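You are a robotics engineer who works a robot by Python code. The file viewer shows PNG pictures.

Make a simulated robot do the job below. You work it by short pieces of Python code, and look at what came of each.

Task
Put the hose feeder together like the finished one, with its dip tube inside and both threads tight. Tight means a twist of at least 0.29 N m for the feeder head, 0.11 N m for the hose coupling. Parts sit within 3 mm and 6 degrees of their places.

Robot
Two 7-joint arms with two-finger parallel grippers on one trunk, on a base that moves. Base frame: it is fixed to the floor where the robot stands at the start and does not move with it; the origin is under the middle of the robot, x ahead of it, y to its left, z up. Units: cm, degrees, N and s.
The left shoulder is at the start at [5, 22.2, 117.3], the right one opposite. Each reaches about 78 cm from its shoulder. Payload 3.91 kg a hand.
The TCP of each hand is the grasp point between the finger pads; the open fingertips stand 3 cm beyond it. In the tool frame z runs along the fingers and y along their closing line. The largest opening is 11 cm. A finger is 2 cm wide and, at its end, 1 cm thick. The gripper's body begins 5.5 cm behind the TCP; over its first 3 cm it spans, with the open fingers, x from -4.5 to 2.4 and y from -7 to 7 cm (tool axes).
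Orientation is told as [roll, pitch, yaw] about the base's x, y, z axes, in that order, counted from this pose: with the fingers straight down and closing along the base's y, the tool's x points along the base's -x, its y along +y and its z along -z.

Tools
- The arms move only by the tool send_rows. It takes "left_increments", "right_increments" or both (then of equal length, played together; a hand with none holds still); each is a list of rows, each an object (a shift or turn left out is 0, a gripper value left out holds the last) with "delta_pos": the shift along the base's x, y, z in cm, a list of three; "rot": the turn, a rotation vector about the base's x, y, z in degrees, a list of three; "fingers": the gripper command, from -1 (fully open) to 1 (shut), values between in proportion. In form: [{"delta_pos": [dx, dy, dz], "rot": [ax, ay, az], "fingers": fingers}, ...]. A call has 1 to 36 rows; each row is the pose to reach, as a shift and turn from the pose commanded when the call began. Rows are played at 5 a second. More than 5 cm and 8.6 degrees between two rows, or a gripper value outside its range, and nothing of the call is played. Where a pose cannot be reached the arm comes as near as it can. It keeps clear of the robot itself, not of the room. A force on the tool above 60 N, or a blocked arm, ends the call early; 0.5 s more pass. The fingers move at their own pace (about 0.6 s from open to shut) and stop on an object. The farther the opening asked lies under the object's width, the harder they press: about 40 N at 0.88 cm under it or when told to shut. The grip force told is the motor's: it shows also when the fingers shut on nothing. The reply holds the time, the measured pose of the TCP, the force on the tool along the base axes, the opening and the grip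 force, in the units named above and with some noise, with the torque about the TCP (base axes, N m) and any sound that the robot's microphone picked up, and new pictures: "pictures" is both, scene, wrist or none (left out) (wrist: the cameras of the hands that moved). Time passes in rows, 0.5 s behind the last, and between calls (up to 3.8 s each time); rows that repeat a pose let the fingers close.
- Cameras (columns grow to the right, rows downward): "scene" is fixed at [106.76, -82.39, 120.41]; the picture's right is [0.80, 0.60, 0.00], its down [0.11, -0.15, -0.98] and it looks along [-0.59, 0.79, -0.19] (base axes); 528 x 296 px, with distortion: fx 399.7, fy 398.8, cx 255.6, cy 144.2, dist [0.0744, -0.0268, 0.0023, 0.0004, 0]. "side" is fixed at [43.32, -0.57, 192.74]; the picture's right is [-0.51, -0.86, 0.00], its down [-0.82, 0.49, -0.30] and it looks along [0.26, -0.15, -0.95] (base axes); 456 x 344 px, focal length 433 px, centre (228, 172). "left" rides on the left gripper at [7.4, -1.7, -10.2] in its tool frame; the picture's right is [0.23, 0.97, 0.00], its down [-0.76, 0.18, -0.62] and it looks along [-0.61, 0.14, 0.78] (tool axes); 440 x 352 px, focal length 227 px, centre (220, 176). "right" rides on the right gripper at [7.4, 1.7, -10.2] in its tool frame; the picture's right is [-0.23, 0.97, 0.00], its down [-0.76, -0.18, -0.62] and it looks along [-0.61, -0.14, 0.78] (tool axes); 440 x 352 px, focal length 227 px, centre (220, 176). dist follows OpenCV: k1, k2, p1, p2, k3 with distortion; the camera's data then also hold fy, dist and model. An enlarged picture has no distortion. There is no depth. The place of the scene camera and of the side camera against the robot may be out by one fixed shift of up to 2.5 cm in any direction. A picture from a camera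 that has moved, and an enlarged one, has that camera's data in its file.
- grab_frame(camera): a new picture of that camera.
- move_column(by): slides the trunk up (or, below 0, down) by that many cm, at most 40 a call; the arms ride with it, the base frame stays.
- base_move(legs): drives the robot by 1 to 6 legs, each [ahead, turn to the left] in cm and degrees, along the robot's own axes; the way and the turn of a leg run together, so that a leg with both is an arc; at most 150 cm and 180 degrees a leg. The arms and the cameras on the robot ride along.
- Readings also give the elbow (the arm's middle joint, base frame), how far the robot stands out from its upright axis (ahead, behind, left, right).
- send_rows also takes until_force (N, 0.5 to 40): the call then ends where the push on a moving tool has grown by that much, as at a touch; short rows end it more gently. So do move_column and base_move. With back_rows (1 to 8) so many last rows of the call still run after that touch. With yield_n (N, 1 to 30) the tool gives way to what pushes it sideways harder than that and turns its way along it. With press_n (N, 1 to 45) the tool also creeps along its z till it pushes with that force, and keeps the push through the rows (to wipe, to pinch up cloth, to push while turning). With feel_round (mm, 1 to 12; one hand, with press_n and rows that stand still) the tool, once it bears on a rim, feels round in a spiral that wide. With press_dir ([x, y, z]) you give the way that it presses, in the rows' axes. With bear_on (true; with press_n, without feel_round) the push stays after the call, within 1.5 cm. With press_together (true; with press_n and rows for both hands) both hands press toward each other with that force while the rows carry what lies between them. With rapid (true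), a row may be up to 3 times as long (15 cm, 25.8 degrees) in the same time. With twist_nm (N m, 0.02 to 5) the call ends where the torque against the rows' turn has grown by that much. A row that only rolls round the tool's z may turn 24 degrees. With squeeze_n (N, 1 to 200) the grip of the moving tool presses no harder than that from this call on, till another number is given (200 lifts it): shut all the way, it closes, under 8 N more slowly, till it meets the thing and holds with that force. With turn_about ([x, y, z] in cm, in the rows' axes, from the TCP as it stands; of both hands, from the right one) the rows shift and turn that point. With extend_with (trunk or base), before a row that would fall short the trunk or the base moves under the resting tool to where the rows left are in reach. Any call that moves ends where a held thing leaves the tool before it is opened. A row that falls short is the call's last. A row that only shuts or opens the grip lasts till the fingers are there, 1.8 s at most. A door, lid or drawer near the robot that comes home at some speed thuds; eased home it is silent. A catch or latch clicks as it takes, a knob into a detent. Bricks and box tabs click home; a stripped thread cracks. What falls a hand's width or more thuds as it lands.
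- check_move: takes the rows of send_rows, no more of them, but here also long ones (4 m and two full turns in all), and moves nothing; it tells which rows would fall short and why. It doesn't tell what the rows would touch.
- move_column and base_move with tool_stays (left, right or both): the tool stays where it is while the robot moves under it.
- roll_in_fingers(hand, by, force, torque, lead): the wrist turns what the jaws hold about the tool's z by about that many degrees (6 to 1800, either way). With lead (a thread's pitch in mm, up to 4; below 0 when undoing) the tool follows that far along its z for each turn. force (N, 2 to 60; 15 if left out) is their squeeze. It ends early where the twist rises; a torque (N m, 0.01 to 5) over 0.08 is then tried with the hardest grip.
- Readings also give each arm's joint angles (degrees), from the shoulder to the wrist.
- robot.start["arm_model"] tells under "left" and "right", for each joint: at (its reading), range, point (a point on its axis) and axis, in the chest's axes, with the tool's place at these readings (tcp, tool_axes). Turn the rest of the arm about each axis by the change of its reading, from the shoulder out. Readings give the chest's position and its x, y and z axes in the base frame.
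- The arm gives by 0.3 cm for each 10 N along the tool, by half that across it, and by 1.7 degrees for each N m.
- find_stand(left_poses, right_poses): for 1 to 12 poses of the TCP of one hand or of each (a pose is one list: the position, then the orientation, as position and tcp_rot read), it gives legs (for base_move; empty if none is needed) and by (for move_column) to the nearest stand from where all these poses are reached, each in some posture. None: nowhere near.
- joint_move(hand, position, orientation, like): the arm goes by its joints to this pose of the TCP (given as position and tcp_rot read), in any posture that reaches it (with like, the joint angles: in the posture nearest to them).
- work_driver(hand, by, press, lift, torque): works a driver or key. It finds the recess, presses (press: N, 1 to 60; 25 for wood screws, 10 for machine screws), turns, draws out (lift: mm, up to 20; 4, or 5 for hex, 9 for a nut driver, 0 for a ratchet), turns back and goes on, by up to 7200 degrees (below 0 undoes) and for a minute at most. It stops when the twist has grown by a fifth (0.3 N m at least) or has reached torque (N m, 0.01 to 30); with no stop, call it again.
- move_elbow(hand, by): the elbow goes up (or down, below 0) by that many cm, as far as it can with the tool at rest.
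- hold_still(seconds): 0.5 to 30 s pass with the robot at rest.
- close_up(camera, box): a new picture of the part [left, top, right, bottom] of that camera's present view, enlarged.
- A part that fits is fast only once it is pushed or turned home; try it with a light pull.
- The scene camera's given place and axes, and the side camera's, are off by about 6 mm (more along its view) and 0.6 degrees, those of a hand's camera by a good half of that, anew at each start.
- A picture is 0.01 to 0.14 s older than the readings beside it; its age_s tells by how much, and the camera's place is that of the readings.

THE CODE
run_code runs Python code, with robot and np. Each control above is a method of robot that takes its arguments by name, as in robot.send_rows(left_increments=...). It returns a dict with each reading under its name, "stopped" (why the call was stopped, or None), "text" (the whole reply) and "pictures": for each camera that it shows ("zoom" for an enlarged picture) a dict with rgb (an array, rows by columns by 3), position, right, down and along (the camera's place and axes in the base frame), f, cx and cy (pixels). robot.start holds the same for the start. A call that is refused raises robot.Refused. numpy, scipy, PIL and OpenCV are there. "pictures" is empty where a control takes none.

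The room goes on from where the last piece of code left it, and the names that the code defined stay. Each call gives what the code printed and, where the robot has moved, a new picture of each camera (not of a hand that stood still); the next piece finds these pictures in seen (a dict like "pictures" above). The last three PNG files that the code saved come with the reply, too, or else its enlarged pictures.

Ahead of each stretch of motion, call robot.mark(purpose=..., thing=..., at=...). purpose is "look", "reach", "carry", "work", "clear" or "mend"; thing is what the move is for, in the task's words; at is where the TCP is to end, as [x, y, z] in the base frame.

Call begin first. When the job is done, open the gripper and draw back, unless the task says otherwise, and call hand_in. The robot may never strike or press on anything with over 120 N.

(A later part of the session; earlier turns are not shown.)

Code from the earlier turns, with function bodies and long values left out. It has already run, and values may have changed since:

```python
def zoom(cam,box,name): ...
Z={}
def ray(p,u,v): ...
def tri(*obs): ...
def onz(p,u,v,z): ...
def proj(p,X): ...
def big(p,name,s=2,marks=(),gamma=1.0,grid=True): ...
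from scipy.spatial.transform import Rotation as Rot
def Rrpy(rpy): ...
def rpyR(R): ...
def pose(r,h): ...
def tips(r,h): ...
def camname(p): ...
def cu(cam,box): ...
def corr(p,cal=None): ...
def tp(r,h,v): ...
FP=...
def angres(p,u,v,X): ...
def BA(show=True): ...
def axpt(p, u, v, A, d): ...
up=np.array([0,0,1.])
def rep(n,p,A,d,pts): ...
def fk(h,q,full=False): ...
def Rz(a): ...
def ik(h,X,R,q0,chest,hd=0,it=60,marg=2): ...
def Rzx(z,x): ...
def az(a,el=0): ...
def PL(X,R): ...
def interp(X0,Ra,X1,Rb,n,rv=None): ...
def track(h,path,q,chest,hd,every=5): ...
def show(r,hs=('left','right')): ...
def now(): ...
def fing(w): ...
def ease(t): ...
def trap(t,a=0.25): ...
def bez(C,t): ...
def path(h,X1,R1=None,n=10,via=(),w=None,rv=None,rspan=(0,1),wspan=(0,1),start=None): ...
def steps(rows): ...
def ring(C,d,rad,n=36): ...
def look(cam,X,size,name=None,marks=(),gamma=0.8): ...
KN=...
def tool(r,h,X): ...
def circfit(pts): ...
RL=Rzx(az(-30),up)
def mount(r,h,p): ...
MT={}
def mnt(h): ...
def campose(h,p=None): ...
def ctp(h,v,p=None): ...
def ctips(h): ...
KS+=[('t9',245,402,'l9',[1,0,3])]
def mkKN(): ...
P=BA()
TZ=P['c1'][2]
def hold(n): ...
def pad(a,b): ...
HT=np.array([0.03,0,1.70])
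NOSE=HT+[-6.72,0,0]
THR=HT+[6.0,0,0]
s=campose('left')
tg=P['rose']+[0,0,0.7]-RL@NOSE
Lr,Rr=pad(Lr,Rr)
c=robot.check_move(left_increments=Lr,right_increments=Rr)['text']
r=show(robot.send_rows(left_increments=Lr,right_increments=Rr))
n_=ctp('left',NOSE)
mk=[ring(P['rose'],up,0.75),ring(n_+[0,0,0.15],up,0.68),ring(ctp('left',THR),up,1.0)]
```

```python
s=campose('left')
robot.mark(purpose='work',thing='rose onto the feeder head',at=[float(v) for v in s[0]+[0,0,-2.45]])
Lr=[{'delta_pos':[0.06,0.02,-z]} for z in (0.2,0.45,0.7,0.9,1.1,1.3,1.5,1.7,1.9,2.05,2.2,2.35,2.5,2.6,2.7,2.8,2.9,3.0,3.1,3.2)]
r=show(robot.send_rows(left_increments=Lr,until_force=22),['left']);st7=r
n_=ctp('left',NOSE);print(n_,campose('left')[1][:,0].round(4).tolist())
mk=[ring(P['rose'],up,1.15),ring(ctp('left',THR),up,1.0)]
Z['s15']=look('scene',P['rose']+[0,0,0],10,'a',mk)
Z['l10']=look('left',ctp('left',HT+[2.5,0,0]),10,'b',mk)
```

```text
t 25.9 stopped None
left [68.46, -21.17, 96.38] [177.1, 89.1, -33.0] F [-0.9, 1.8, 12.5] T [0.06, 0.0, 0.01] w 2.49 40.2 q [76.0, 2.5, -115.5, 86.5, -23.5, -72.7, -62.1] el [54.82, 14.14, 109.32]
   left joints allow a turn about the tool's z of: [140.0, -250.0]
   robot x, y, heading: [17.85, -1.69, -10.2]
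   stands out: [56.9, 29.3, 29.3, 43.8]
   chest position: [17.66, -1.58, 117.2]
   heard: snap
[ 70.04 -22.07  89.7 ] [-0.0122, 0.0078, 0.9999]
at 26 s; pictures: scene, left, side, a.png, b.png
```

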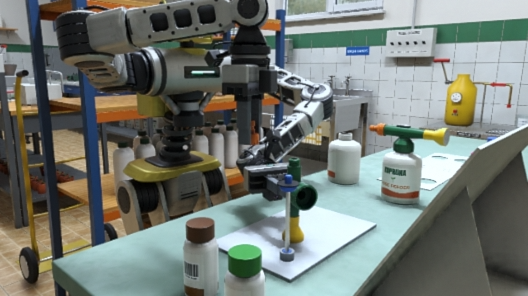

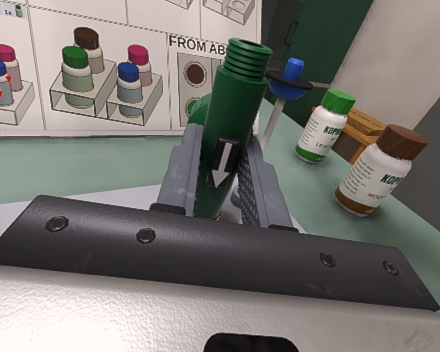

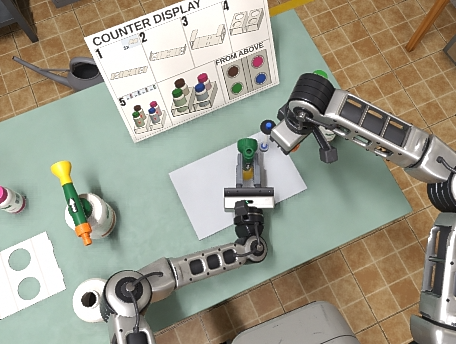

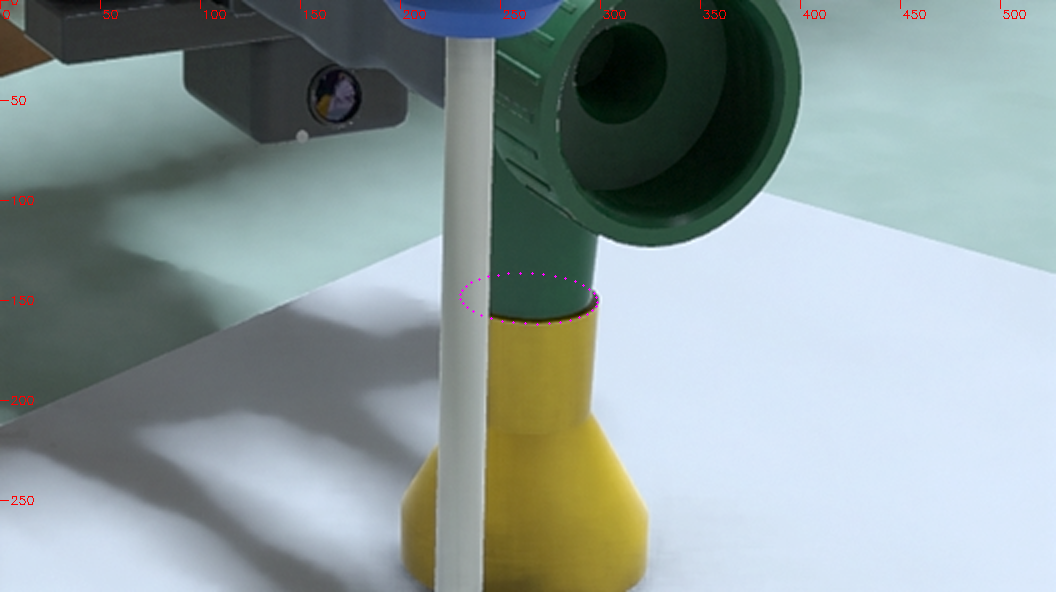

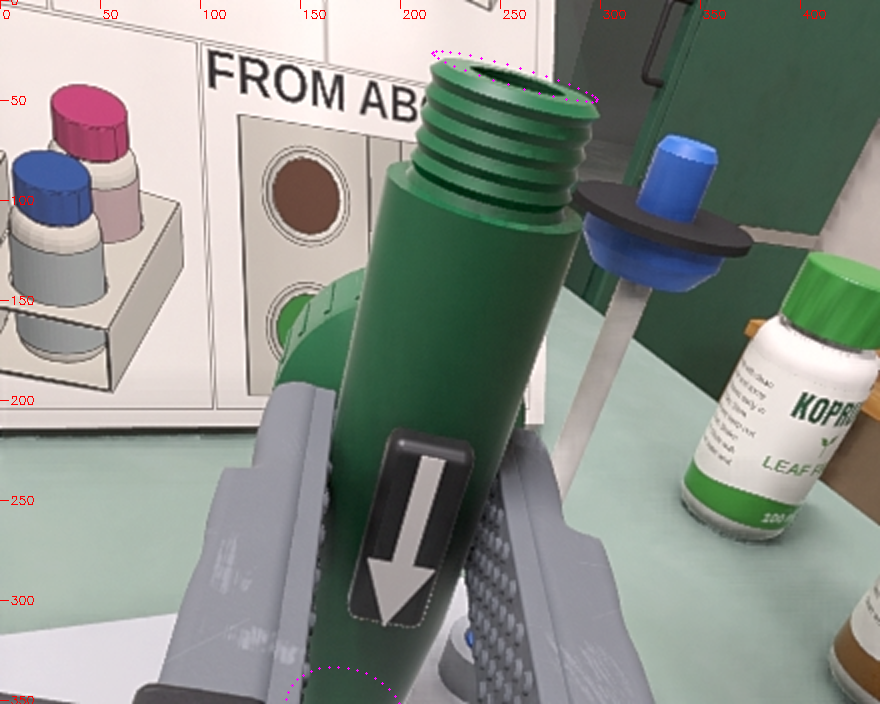

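```python
T0=ctp('left',THR);print(T0)
rep('crests',Z['l10'],T0,up,[(u/2,v/2) for u,v in [(430,72),(424,101),(419,130),(413,157),(599,114),(592,141),(587,168),(578,194),(388,172),(582,220)]])
mk=[T0,ring(T0,up,0.6)]
Z['r9']=look('right',T0,6,'a',mk)
Z['s16']=look('scene',T0,6,'b',mk+[P['tube']])
Z['t11']=look('side',T0,8,'c',mk+[P['tube']])
```

```text
[ 69.89 -21.97 102.42]
crests [(-0.98, -0.19), (-0.98, -0.5), (-0.96, -0.81), (-0.96, -1.12), (1.07, -0.13), (1.09, -0.41), (1.14, -0.71), (1.14, -1.01), (-1.23, -1.36), (1.29, -1.28)]
at 26 s; pictures: a.png, b.png, c.png
```

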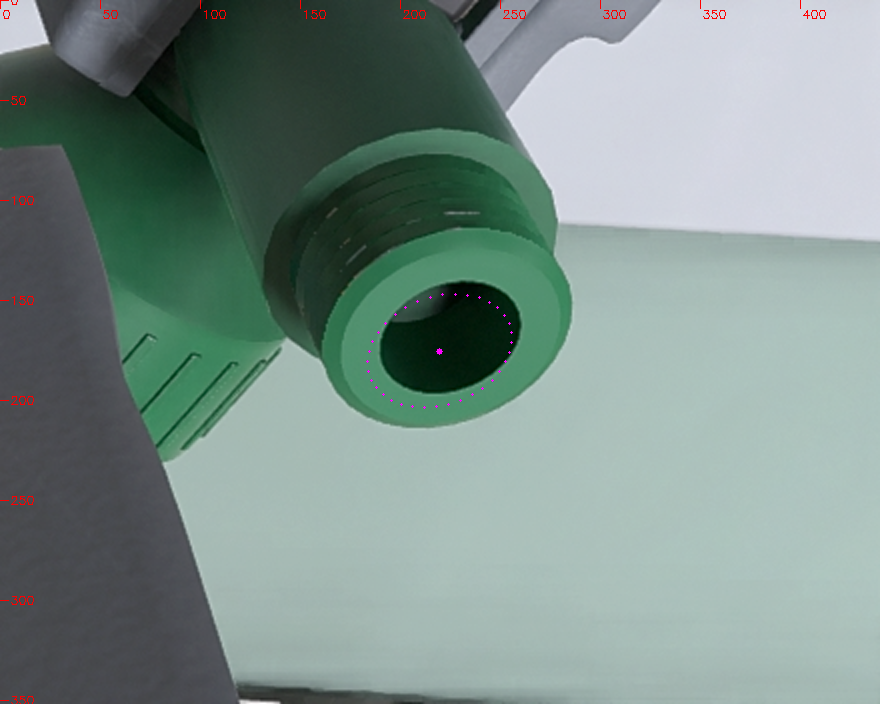

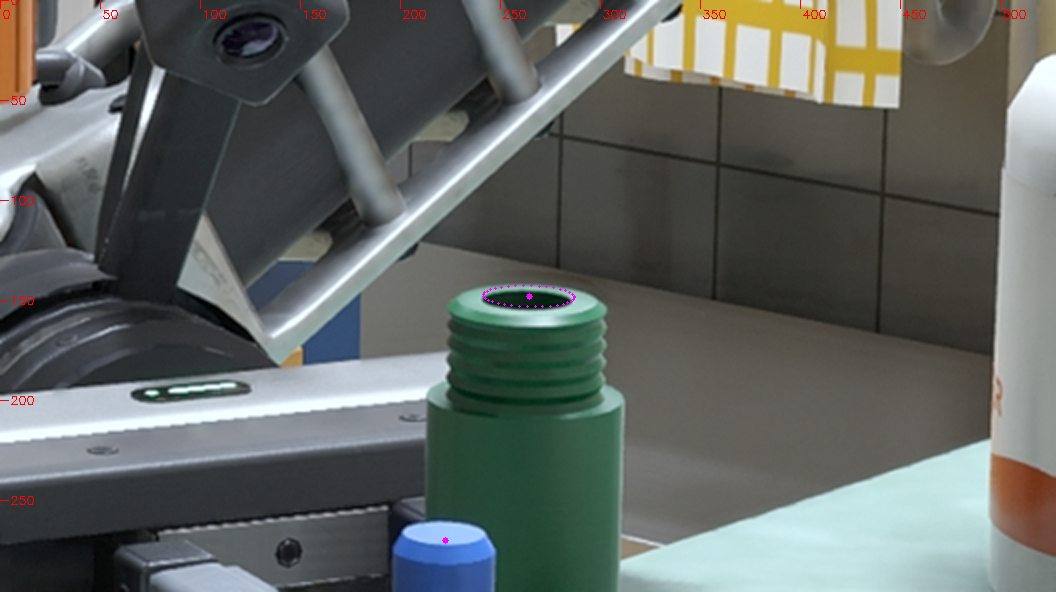

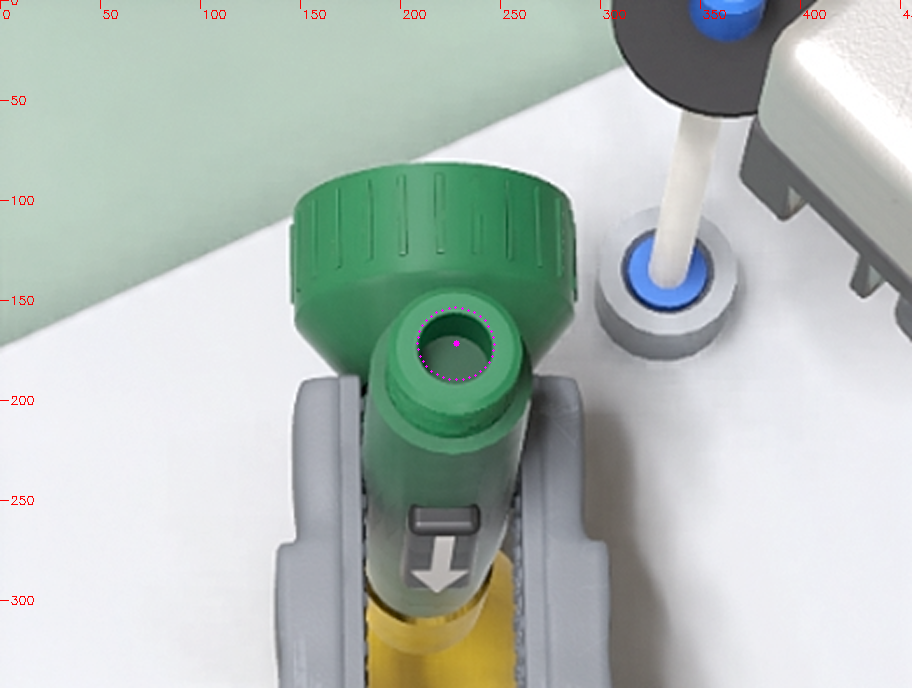

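```python
TE,e=tri((corr(Z['r9']),450.5/2,337.5/2),(corr(Z['s16']),528/2,299/2),(corr(Z['t11']),455/2,348/2));print(TE,e)
NUT=np.array([0,0,3.37]);RR=Rrpy([0,0,8])
s=campose('right');tg=TE+[0,0,0.6]-RR@NUT
Rr=path('right',tg,RR,n=10,via=[tg+[0,0,2.2]],start=s)
Lr=[{'delta_pos':[0,0,0.04*i]} for i in range(1,11)]
c=robot.check_move(left_increments=Lr,right_increments=Rr)['text'];print(c);assert c.startswith('every row')
robot.mark(purpose='carry',thing='hose coupling',at=[float(v) for v in tg+[0,0,-1]])
r=show(robot.send_rows(left_increments=Lr,right_increments=Rr));st8=r
N0=ctp('right',NUT);T0=ctp('left',THR);print(N0,T0,campose('right')[1][:,2].round(4).tolist(),campose('left')[1][:,0].round(4).tolist())
mk=[ring(T0,up,1.0),ring(N0,up,1.5),ring(T0-[0,0,1.3],up,1.3)]
Z['l11']=look('left',T0,6,'a',mk)
Z['s17']=look('scene',T0,6,'b',mk)
Z['r10']=look('right',T0,7,'c',mk)
```

```text
[ 69.82 -21.9  102.36] [0.04, 0.01, 0.04]
every row is in reach
t 28.2 stopped None
left [68.51, -21.22, 96.4] [171.7, 89.4, -38.5] F [0.0, 0.4, 6.4] T [0.02, -0.05, -0.03] w 2.49 39.7 q [76.1, 2.6, -115.4, 86.6, -23.3, -72.6, -62.3] el [54.82, 14.14, 109.32]
right [69.93, -21.93, 106.14] [-0.3, 0.2, 8.0] F [-0.8, 0.3, -0.5] T [0.03, 0.0, 0.02] w 2.99 23.8 q [99.9, 18.8, -91.6, 64.0, -82.2, 95.8, -152.7] el [45.61, -36.9, 122.18]
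   left joints allow a turn about the tool's z of: [140.0, -250.0]
   right joints allow a turn about the tool's z of: [330.0, -20.0]
   robot x, y, heading: [17.85, -1.69, -10.2]
   stands out: [59.7, 29.3, 29.3, 36.3]
   chest position: [17.73, -1.56, 117.26]
[ 69.9  -21.87 102.85] [ 69.84 -21.92 102.34] [-0.0018, -0.0025, -1.0] [-0.0075, 0.0065, 1.0]
at 28 s; pictures: scene, right, left, side, a.png, b.png, c.png
```

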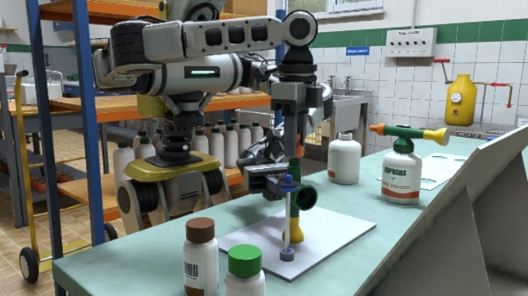

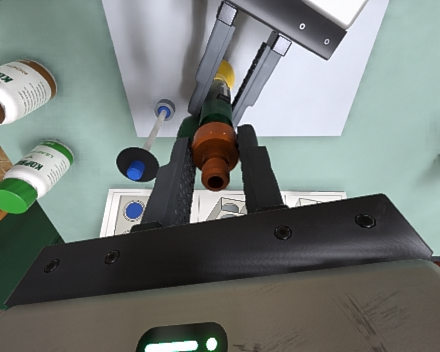

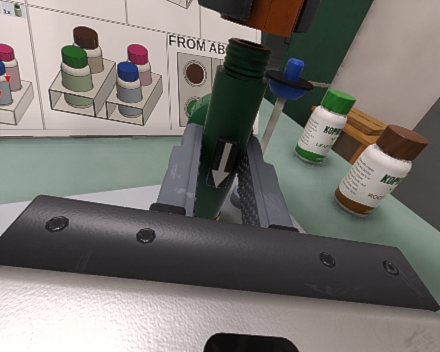

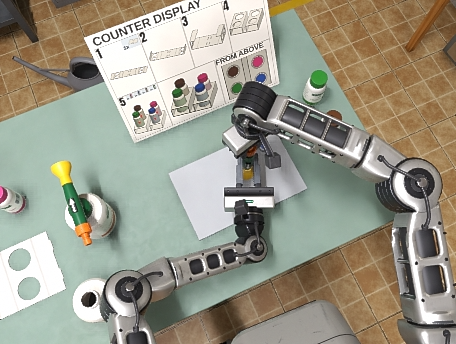

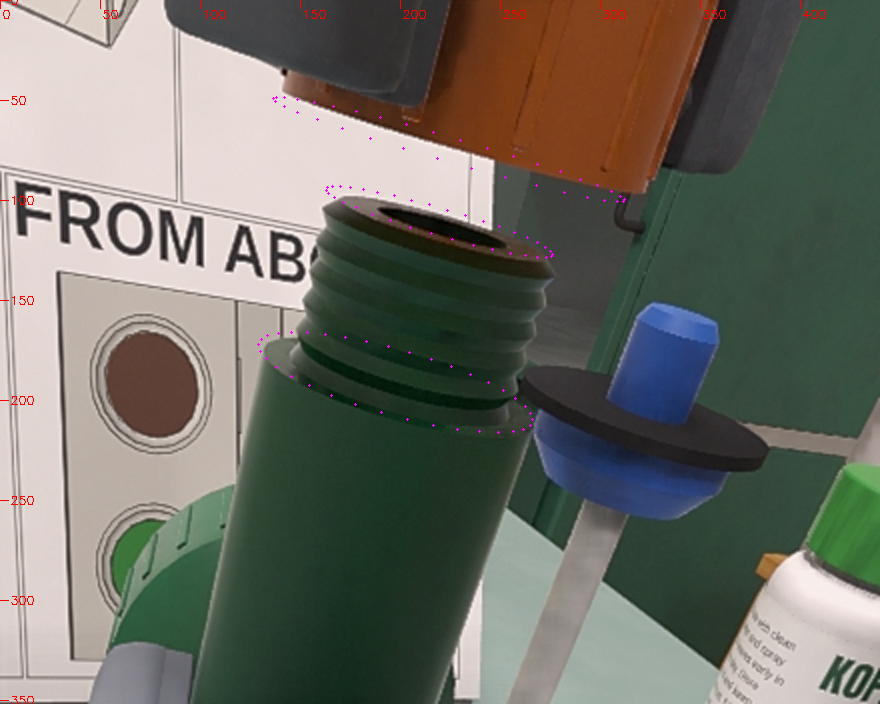

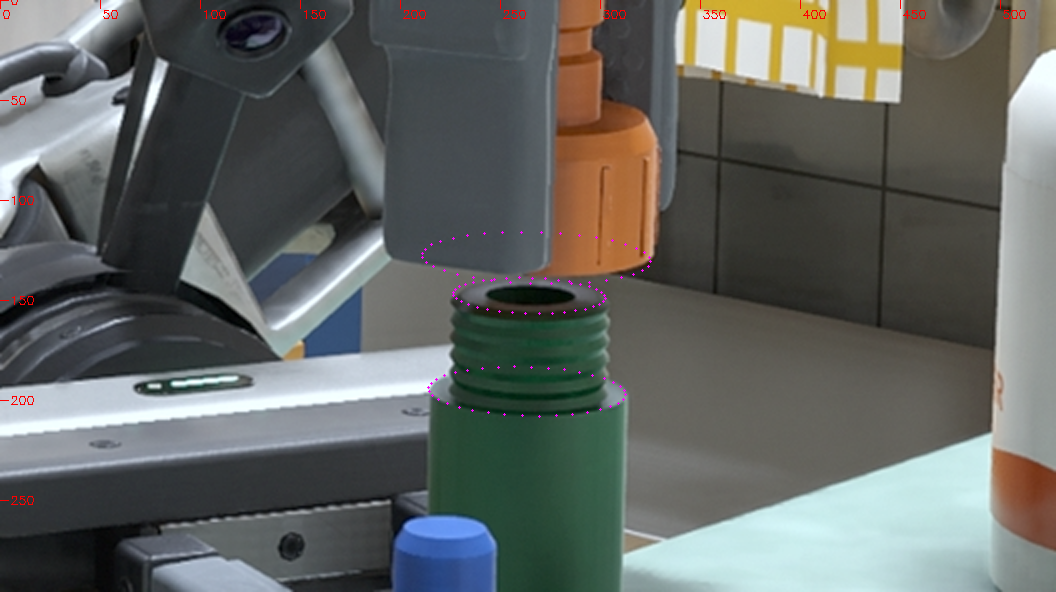

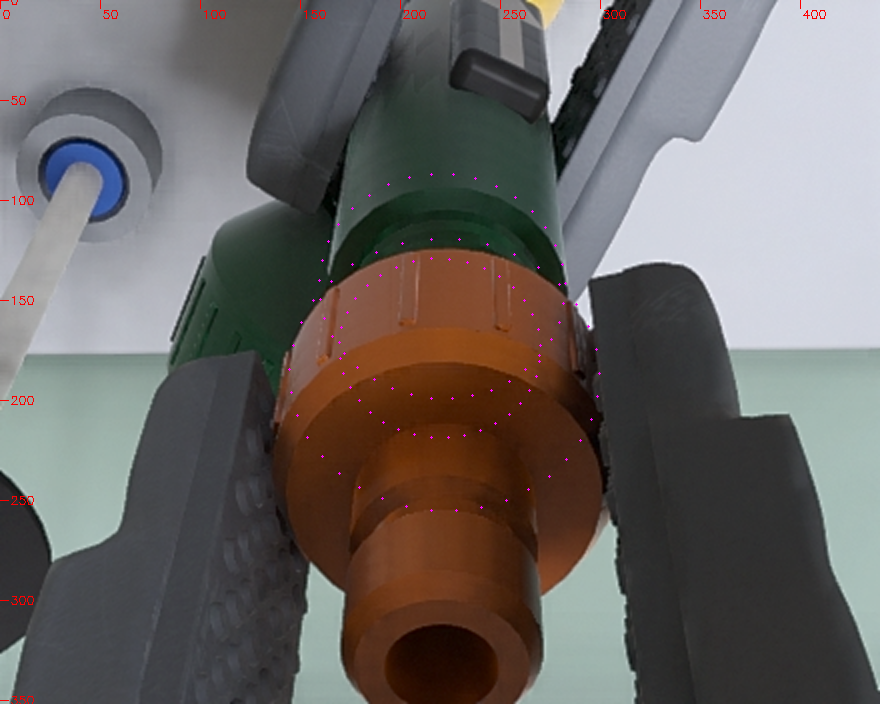

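```python
def lat(p,A):
    o=corr(p)['position'];n=np.cross(A-o,up);return n/np.linalg.norm(n)
def off(p,A,pts): return [axpt(p,u/2,v/2,A,up)[0] for u,v in pts]
a=off(Z['l11'],T0,[(283,90),(647,190),(265,345),(533,425)]);b=off(Z['s17'],T0,[(654,250),(602,90),(430,392),(627,396)]);print(a,b)
d1=(a[0]+a[1]-a[2]-a[3])/2;d2=((b[0]-1.53)+(b[1]-0.78))/2-(b[2]+b[3])/2
Am=np.array([lat(Z['l11'],T0)[:2],lat(Z['s17'],T0)[:2],[.4,0],[0,.4]]);bb=np.array([d1,d2,*(0.4*(N0-T0)[:2])])
dxy=np.linalg.lstsq(Am,bb,rcond=None)[0];print(d1,d2,dxy);assert np.linalg.norm(dxy)<0.25
Rr=[{'delta_pos':[-float(dxy[0]),-float(dxy[1]),-z]} for z in (0.15,0.35,0.5,0.62,0.74,0.86,0.98,1.1,1.2,1.3,1.4,1.5,1.6,1.7,1.8)]
r=show(robot.send_rows(right_increments=Rr,until_force=3))
N0=ctp('right',NUT);T0=ctp('left',THR);print(N0,T0,N0-T0)
mk=[ring(N0,up,1.5),ring(T0-[0,0,1.3],up,1.3)]
Z['l12']=look('left',T0,6,'a',mk)
Z['s18']=look('scene',T0,6,'b',mk)
```

```text
[-1.51, 1.56, -1.24, 1.31] [1.62, 0.88, -1.28, 1.32]
-0.010000000000000009 0.07500000000000001 [ 0.07 -0.01]
t 31.6 stopped stopped in row 14 (right hand): the force on the tool changed by as much as was asked; the commanded pose now lies on the row's line, as far along as the tool got
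left [68.52, -21.18, 96.43] [168.4, 89.4, -41.5] F [0.1, -0.1, 0.2] T [-0.03, 0.0, 0.01] w 2.49 39.6 q [76.2, 2.6, -115.4, 86.7, -23.3, -72.6, -62.3] el [54.71, 13.91, 109.47]
right [69.82, -21.96, 104.89] [-0.2, 0.2, 8.0] F [-0.2, 0.5, 0.6] T [-0.01, -0.01, 0.0] w 2.99 23.1 q [98.7, 19.3, -92.0, 65.1, -83.0, 94.5, -152.2] el [45.62, -37.09, 121.7]
   right joints allow a turn about the tool's z of: [330.0, -20.0]
   robot x, y, heading: [17.85, -1.69, -10.2]
   stands out: [59.7, 29.3, 29.3, 36.5]
   chest position: [17.77, -1.58, 117.25]
   stopped in row 14 (right hand): the force on the tool changed by as much as was asked; the commanded pose now lies on the row's line, as far along as the tool got
[ 69.85 -22.03 101.58] [ 69.85 -21.92 102.35] [ 0.   -0.11 -0.76]
at 32 s; pictures: scene, right, left, side, a.png, b.png
```

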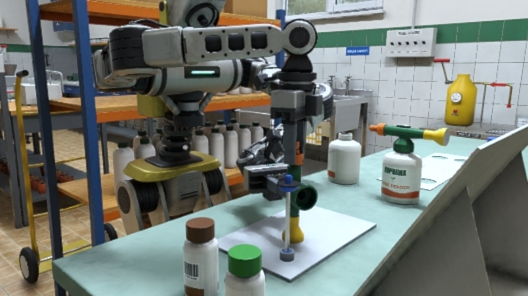

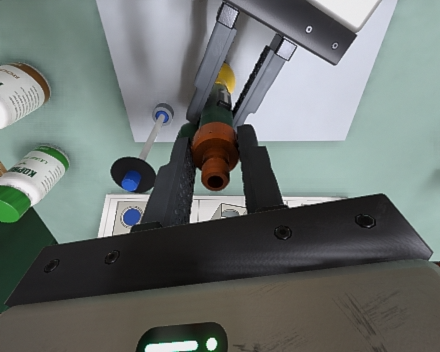

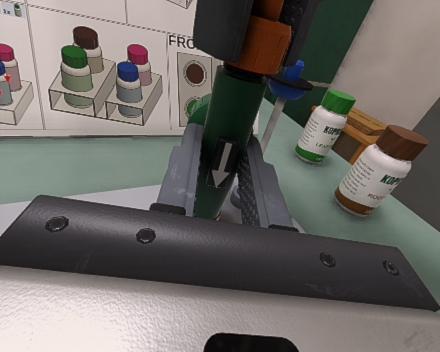

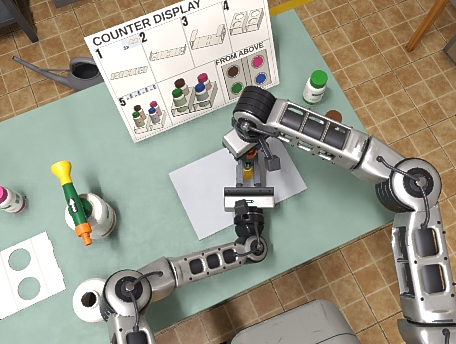

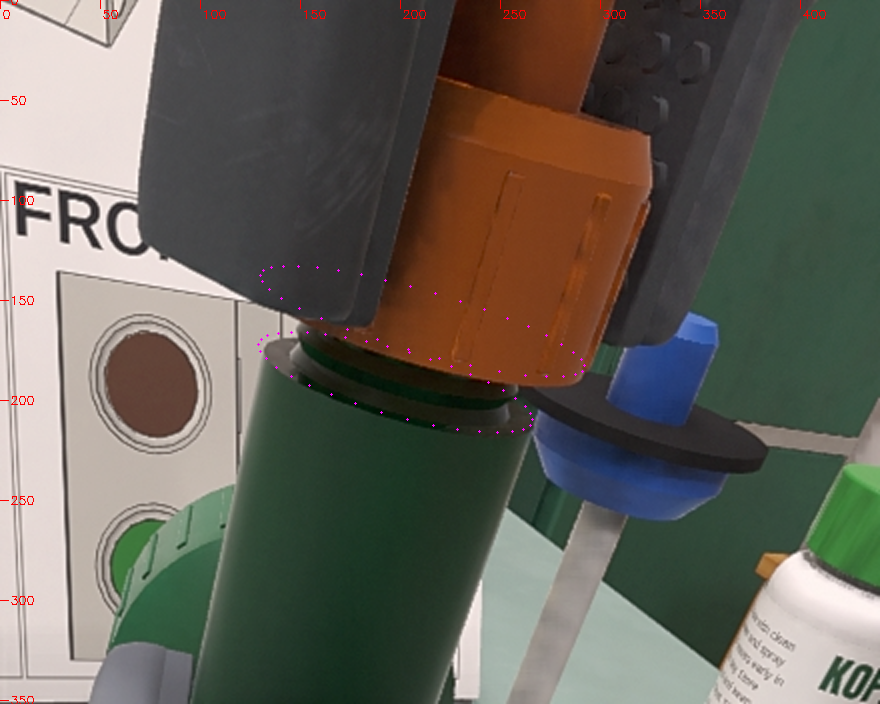

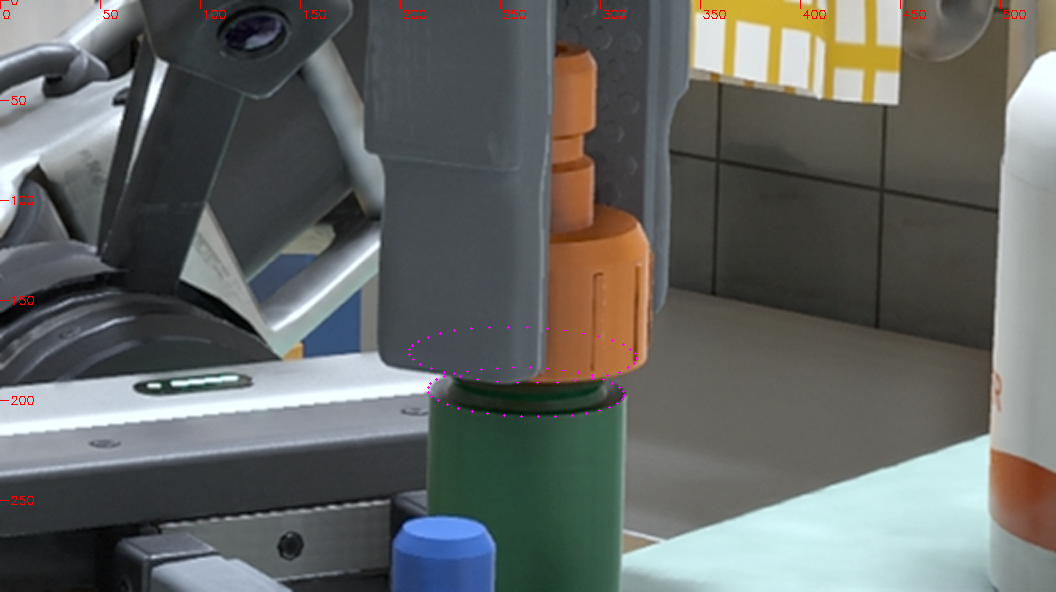

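```python
robot.mark(purpose='work',thing='hose coupling',at=[69.83,-21.95,104.45])
r=show(robot.roll_in_fingers(hand='right',by=900,force=20,torque=0.16,lead=3))
N0=ctp('right',NUT);T0=ctp('left',THR);print(N0,T0,N0-T0)
mk=[ring(N0,up,1.5),ring(T0-[0,0,1.3],up,1.3)]
Z['l13']=look('left',T0-[0,0,1.5],8,'a',mk)
Z['s19']=look('scene',T0,7,'b',mk)
```

```text
t 60.6 stopped the twist at the wrist rose to the torque asked for
left [68.52, -21.16, 96.42] [167.8, 89.3, -42.3] F [-0.7, 0.2, 1.5] T [0.08, -0.01, 0.0] w 2.49 39.7 q [76.2, 2.6, -115.4, 86.7, -23.2, -72.6, -62.3] el [54.71, 13.91, 109.47]
right [69.85, -21.83, 104.45] [-0.6, 0.0, -104.4] F [0.2, 0.1, 0.1] T [-0.01, 0.0, -0.02] w 4.62 0.0 q [95.2, 19.1, -86.6, 64.6, -87.2, 97.1, -39.7] el [45.78, -36.97, 120.01]
   left_mean force: [-0.53, 0.17, 0.83]
   right_mean force: [0.47, -0.01, 0.14]
   robot x, y, heading: [17.85, -1.69, -10.2]
   stands out: [60.7, 29.3, 29.3, 36.6]
   chest position: [17.77, -1.57, 117.26]
   fingers rolled: 710.0
   strokes: 6
   stopped: the twist at the wrist rose to the torque asked for
[ 69.77 -21.84 101.13] [ 69.85 -21.9  102.35] [-0.08  0.06 -1.22]
at 61 s; pictures: scene, right, side, a.png, b.png
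```

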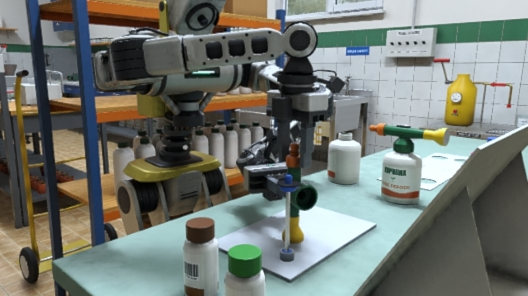

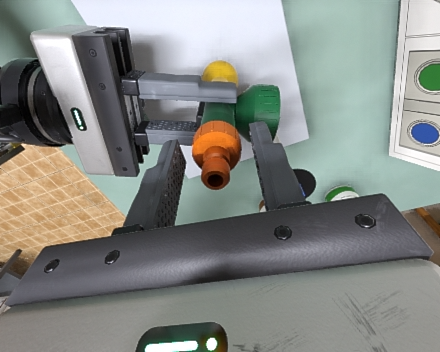

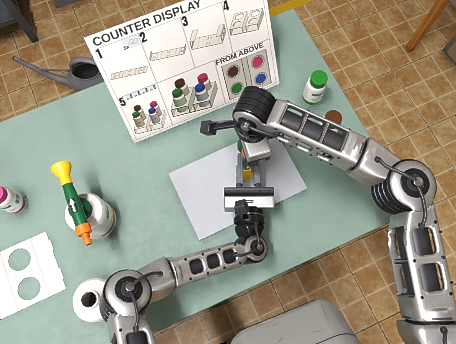

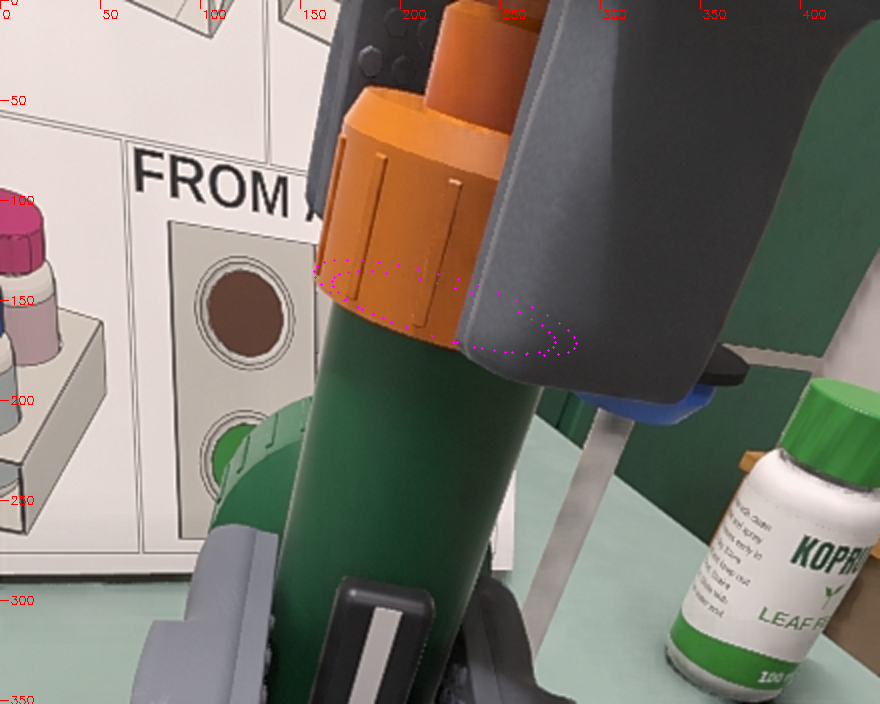

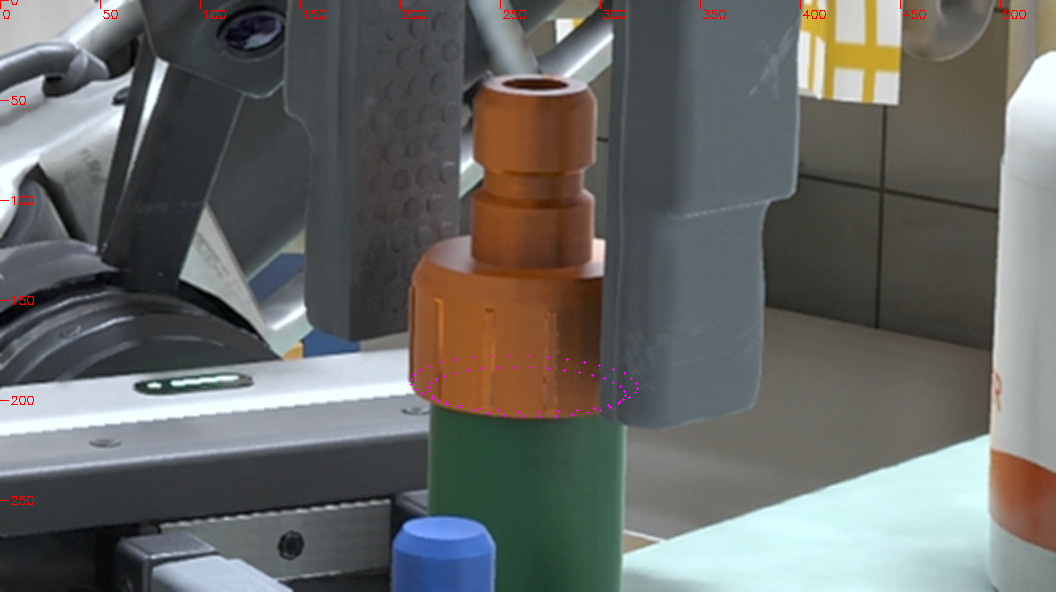

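```python
s=campose('right');RT=Rrpy([0,0,-130]);TB=P['tube'].copy()
tg=np.array([TB[0],TB[1],105.3])
Rr=path('right',tg,RT,n=13,via=[s[0]+[0,0,6],s[0]+[0,0,7],tg+[0,0,6]],w=3.2,wspan=(0.6,0.9),rspan=(0.2,0.9),start=s)
for q in Rr: print(np.array(q['delta_pos']),end='')
c=robot.check_move(right_increments=Rr)['text'];print(c);assert c.startswith('every row')
robot.mark(purpose='reach',thing='dip tube',at=[float(TB[0]),float(TB[1]),103.3])
r=show(robot.send_rows(right_increments=Rr),['right']);print(campose('right')[0])
mk=[TB,ring(TB-[0,0,1.25],up,1.87),ctips('right')]
Z['r11']=look('right',TB,7,'a',mk)
Z['s20']=look('scene',TB+[0,0,1],8,'b',mk)
Z['l14']=look('left',TB+[0,0,1],12,'c',mk)
```

```text
[ 0.   -0.    0.37][ 0.   -0.01  1.4 ][ 0.04 -0.08  2.84][ 0.16 -0.35  4.26][ 0.43 -0.92  5.22][ 0.84 -1.79  5.76][ 1.37 -2.93  5.88][ 1.99 -4.25  5.58][ 2.61 -5.59  4.82][ 3.14 -6.72  3.56][ 3.41 -7.3   2.18][ 3.48 -7.45  1.17][ 3.49 -7.46  0.8 ]every row is in reach
t 63.8 stopped None
right [73.37, -29.4, 105.05] [0.1, -0.2, -129.9] F [-0.2, 0.0, -0.7] T [0.02, -0.01, -0.02] w 3.12 0.0 q [96.3, 18.7, -87.6, 47.8, -88.7, 97.4, -30.8] el [45.74, -36.84, 120.36]
   right joints allow a turn about the tool's z of: [200.0, -140.0]
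   robot x, y, heading: [17.85, -1.69, -10.2]
   stands out: [67.2, 29.3, 29.3, 36.0]
   chest position: [17.77, -1.57, 117.26]
[ 73.26 -29.33 105.19]
at 64 s; pictures: scene, right, side, a.png, b.png, c.png
```

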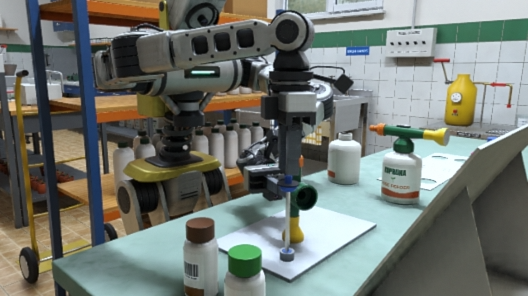

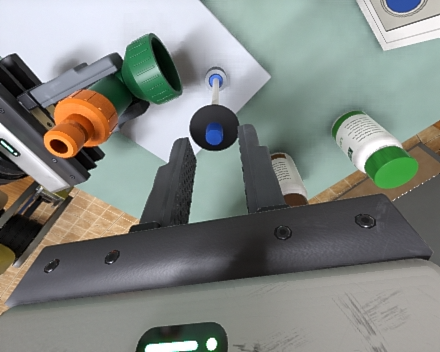

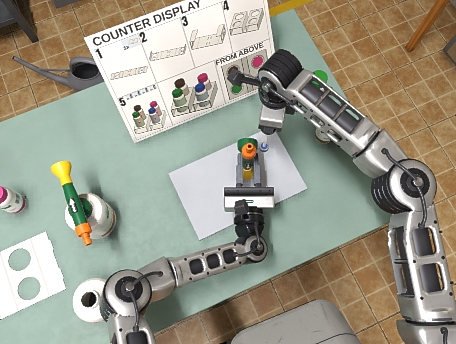

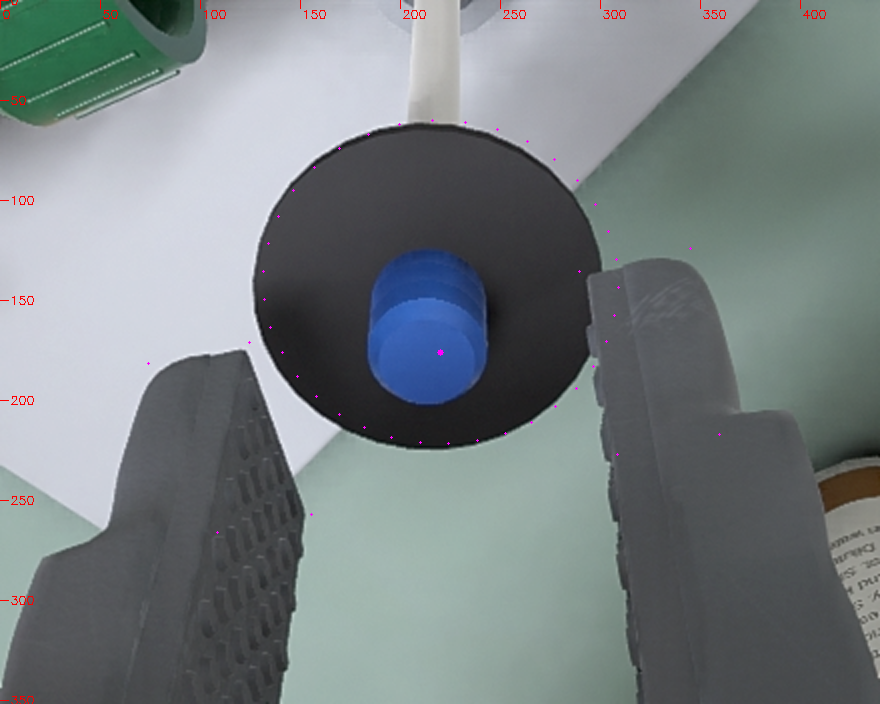

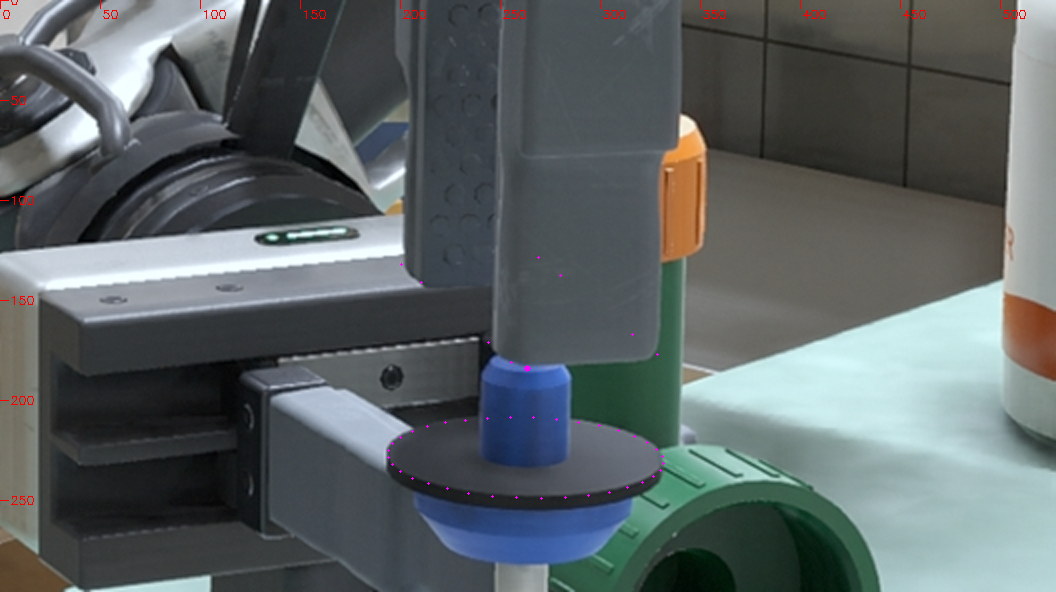

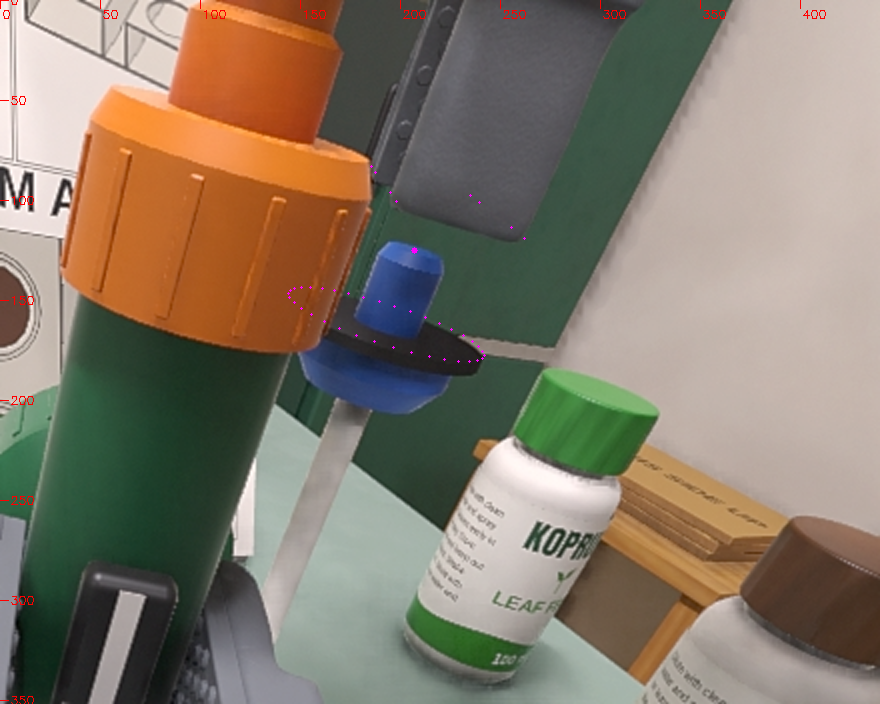

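```python
TB=np.array([73.22,-29.26,101.32])
Rr=path('right',[TB[0],TB[1],103.28],RT,n=5,start=campose('right'))
Rr+=[dict(Rr[-1],fingers=1.0)]
r=show(robot.send_rows(right_increments=Rr,squeeze_n=22),['right']);st9=r;s=campose('right');print(s[0])
TUBE=s[1].T@(TB-s[0]);print(TUBE)
Z['r12']=look('right',TB,8,'a',[TB,P['stand']])
Z['s21']=look('scene',TB-[0,0,6],19,'b',[TB,P['stand']])
JT=P['jar'].copy();ch=np.array([17.8,-1.6,117.3])
for hd in (15,22,28):
    print('hd',hd)
    q,e,el=ik('right',JT+[0,0,18],Rrpy([0,0,-125]),r['right_joint angles'],ch,hd);print('tube hi',q.round(),e,el)
    q,e,el=ik('right',JT+[0,0,3.5],Rrpy([0,0,-125]),q,ch,hd);print('tube lo',q.round(),e,el)
    for a in (40,):
        q2=track('right',interp(JT+[0,0,7],Rrpy([0,0,-125]),np.array([JT[0],JT[1],91.8])-9*az(a),Rzx(az(a),up),20),q,ch,hd)
        q2=track('right',interp(np.array([JT[0],JT[1],91.8])-9*az(a),Rzx(az(a),up),np.array([57,21.8,91.8])-1.7*az(a),Rzx(az(a),up),5),q2,ch,hd)
    for yw in (100,):
        q,e,el=ik('left',[57,21.8,105],Rrpy([0,0,yw]),[95,20,-88,90,95,-95,140],ch,hd);print('left',yw,q.round(),e,el)
```

```text
t 66.5 stopped None
right [73.24, -29.33, 103.22] [-0.3, 0.4, -130.0] F [0.3, 0.2, 0.1] T [0.01, 0.01, -0.02] w 1.08 19.4 q [94.4, 19.6, -87.6, 49.2, -88.9, 95.4, -30.2] el [45.38, -37.33, 119.81]
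   right joints allow a turn about the tool's z of: [200.0, -140.0]
   robot x, y, heading: [17.85, -1.69, -10.2]
   stands out: [67.2, 29.3, 29.3, 36.5]
   chest position: [17.77, -1.58, 117.26]
[ 73.35 -29.15 103.41]
[-0.18 -0.02  2.09]
hd 15
tube hi [115. -21. -90.  32. -70. 105.  16.] 0.048709693392733 [ 48.82  -3.32 128.76]
tube lo [101. -14. -97.  53. -76.  89.  25.] 0.0010459056360454368 [ 53.09  -5.88 122.45]
4 [ 58.05  20.76 103.1 ] [ 106.    1. -101.   88.  -93.   67.   53.] err 0.00 elbow [ 56. -13. 125.]
9 [56.32 19.31 99.33] [ 104.    5. -111.  110. -133.   61.   90.] err 0.00 elbow [ 57. -15. 124.]
14 [54.6  17.86 95.57] [ 118.  -20. -141.  117. -162.   72.  150.] err 0.01 elbow [ 50.  -4. 129.]
15 [54.25 17.57 94.81] [ 113.  -21. -140.  116. -162.   79.  149.] err 0.88 elbow [ 50.  -4. 127.]
16 [53.91 17.28 94.06] [ 109.  -21. -140.  115. -162.   85.  148.] err 1.96 elbow [ 51.  -4. 125.]
17 [53.56 16.99 93.31] [ 106.  -21. -139.  115. -162.   90.  147.] err 3.15 elbow [ 51.  -3. 123.]
18 [53.22 16.71 92.55] [ 103.  -21. -139.  114. -162.   94.  147.] err 4.43 elbow [ 51.  -3. 122.]
19 [52.88 16.42 91.8 ] [ 101.  -21. -139.  113. -162.   98.  147.] err 5.75 elbow [ 51.  -3. 121.]
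0 [53.44 17.27 91.8 ] [ 101.  -21. -139.  111. -162.   96.  146.] err 5.76 elbow [ 51.  -3. 121.]
1 [54.   18.13 91.8 ] [ 101.  -21. -139.  110. -162.   94.  145.] err 5.77 elbow [ 51.  -3. 121.]
2 [54.57 18.99 91.8 ] [ 101.  -21. -138.  108. -162.   92.  145.] err 5.79 elbow [ 51.  -3. 121.]
3 [55.13 19.85 91.8 ] [ 101.  -21. -138.  106. -162.   90.  144.] err 5.82 elbow [ 51.  -3. 121.]
4 [55.7  20.71 91.8 ] [ 101.  -21. -138.  104. -162.   88.  143.] err 5.85 elbow [ 51.  -3. 121.]
left 100 [ 97.  35. -86. 100.  97. -96. 151.] 8.677962619290244e-05 [ 37.32  42.64 120.52]
hd 22
tube hi [110.  -8. -81.  48. -79. 108.  27.] 0.0017629932701416573 [ 53.82  -4.51 127.67]
tube lo [ 96.  -2. -88.  64. -86.  94.  33.] 0.00993038731906712 [ 57.    -6.46 120.21]
4 [ 58.05  20.76 103.1 ] [  96.   11.  -91.   96. -104.   79.   57.] err 0.00 elbow [ 59. -13. 121.]
9 [56.32 19.31 99.33] [  92.   16. -101.  116. -139.   74.   84.] err 0.00 elbow [ 60. -15. 118.]
14 [54.6  17.86 95.57] [ 115.  -13. -141.  122. -162.   78.  148.] err 0.00 elbow [ 53.  -3. 128.]
15 [54.25 17.57 94.81] [ 114.  -19. -145.  121. -162.   84.  155.] err 0.24 elbow [ 51.  -1. 127.]
16 [53.91 17.28 94.06] [ 109.  -20. -145.  119. -162.   91.  155.] err 0.99 elbow [ 51.   0. 125.]
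17 [53.56 16.99 93.31] [ 105.  -21. -145.  118. -162.   97.  154.] err 1.82 elbow [ 51.   1. 123.]
18 [53.22 16.71 92.55] [ 102.  -21. -145.  116. -162.  102.  154.] err 2.82 elbow [ 52.   1. 121.]
19 [52.88 16.42 91.8 ] [  99.  -21. -145.  115. -162.  106.  154.] err 3.94 elbow [ 52.   1. 120.]
0 [53.44 17.27 91.8 ] [  99.  -21. -145.  113. -162.  104.  153.] err 3.93 elbow [ 52.   1. 120.]
1 [54.   18.13 91.8 ] [  99.  -21. -145.  111. -162.  102.  153.] err 3.92 elbow [ 52.   1. 120.]
2 [54.57 18.99 91.8 ] [ 100.  -21. -145.  109. -162.  100.  153.] err 3.93 elbow [ 52.   1. 120.]
3 [55.13 19.85 91.8 ] [ 100.  -21. -145.  108. -162.   98.  152.] err 3.94 elbow [ 52.   1. 120.]
4 [55.7  20.71 91.8 ] [ 100.  -21. -145.  106. -162.   96.  151.] err 3.97 elbow [ 52.   1. 120.]
left 100 [ 97.  25. -87.  92.  97. -96. 146.] 0.0007687193628158632 [ 35.77  41.1  120.75]
hd 28
tube hi [109.   2. -81.  59. -78. 108.  33.] 0.001454116831049139 [ 56.98  -4.96 127.48]
tube lo [ 95.   7. -88.  73. -86.  94.  39.] 0.003824913760336236 [ 59.68  -6.58 120.1 ]
4 [ 58.05  20.76 103.1 ] [  96.   18.  -91.  102. -105.   81.   61.] err 0.00 elbow [ 62. -12. 120.]
9 [56.32 19.31 99.33] [  91.   23. -100.  121. -140.   78.   87.] err 0.00 elbow [ 62. -14. 117.]
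14 [54.6  17.86 95.57] [ 113.   -7. -142.  126. -162.   84.  148.] err 0.00 elbow [ 55.  -2. 127.]
15 [54.25 17.57 94.81] [ 111.  -12. -145.  125. -162.   90.  153.] err 0.38 elbow [ 54.   0. 126.]
16 [53.91 17.28 94.06] [ 107.  -13. -145.  123. -162.   97.  153.] err 1.13 elbow [ 54.   1. 124.]
17 [53.56 16.99 93.31] [ 103.  -15. -145.  121. -162.  103.  153.] err 1.94 elbow [ 53.   2. 122.]
18 [53.22 16.71 92.55] [  99.  -16. -145.  119. -162.  108.  154.] err 2.81 elbow [ 53.   3. 120.]
19 [52.88 16.42 91.8 ] [  96.  -17. -145.  116. -162.  113.  154.] err 3.74 elbow [ 53.   3. 118.]
0 [53.44 17.27 91.8 ] [  96.  -18. -145.  115. -162.  111.  153.] err 3.69 elbow [ 53.   3. 119.]
1 [54.   18.13 91.8 ] [  96.  -18. -145.  113. -162.  109.  153.] err 3.64 elbow [ 53.   3. 119.]
2 [54.57 18.99 91.8 ] [  97.  -18. -145.  111. -162.  107.  153.] err 3.60 elbow [ 53.   3. 119.]
3 [55.13 19.85 91.8 ] [  97.  -18. -145.  109. -162.  105.  152.] err 3.57 elbow [ 53.   3. 119.]
4 [55.7  20.71 91.8 ] [  97.  -18. -145.  107. -162.  103.  151.] err 3.54 elbow [ 53.   3. 119.]
left 100 [ 97.  16. -87.  85.  96. -96. 142.] 0.000821832177793925 [ 34.39  39.49 120.89]
at 67 s; pictures: scene, right, side, a.png, b.png
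```

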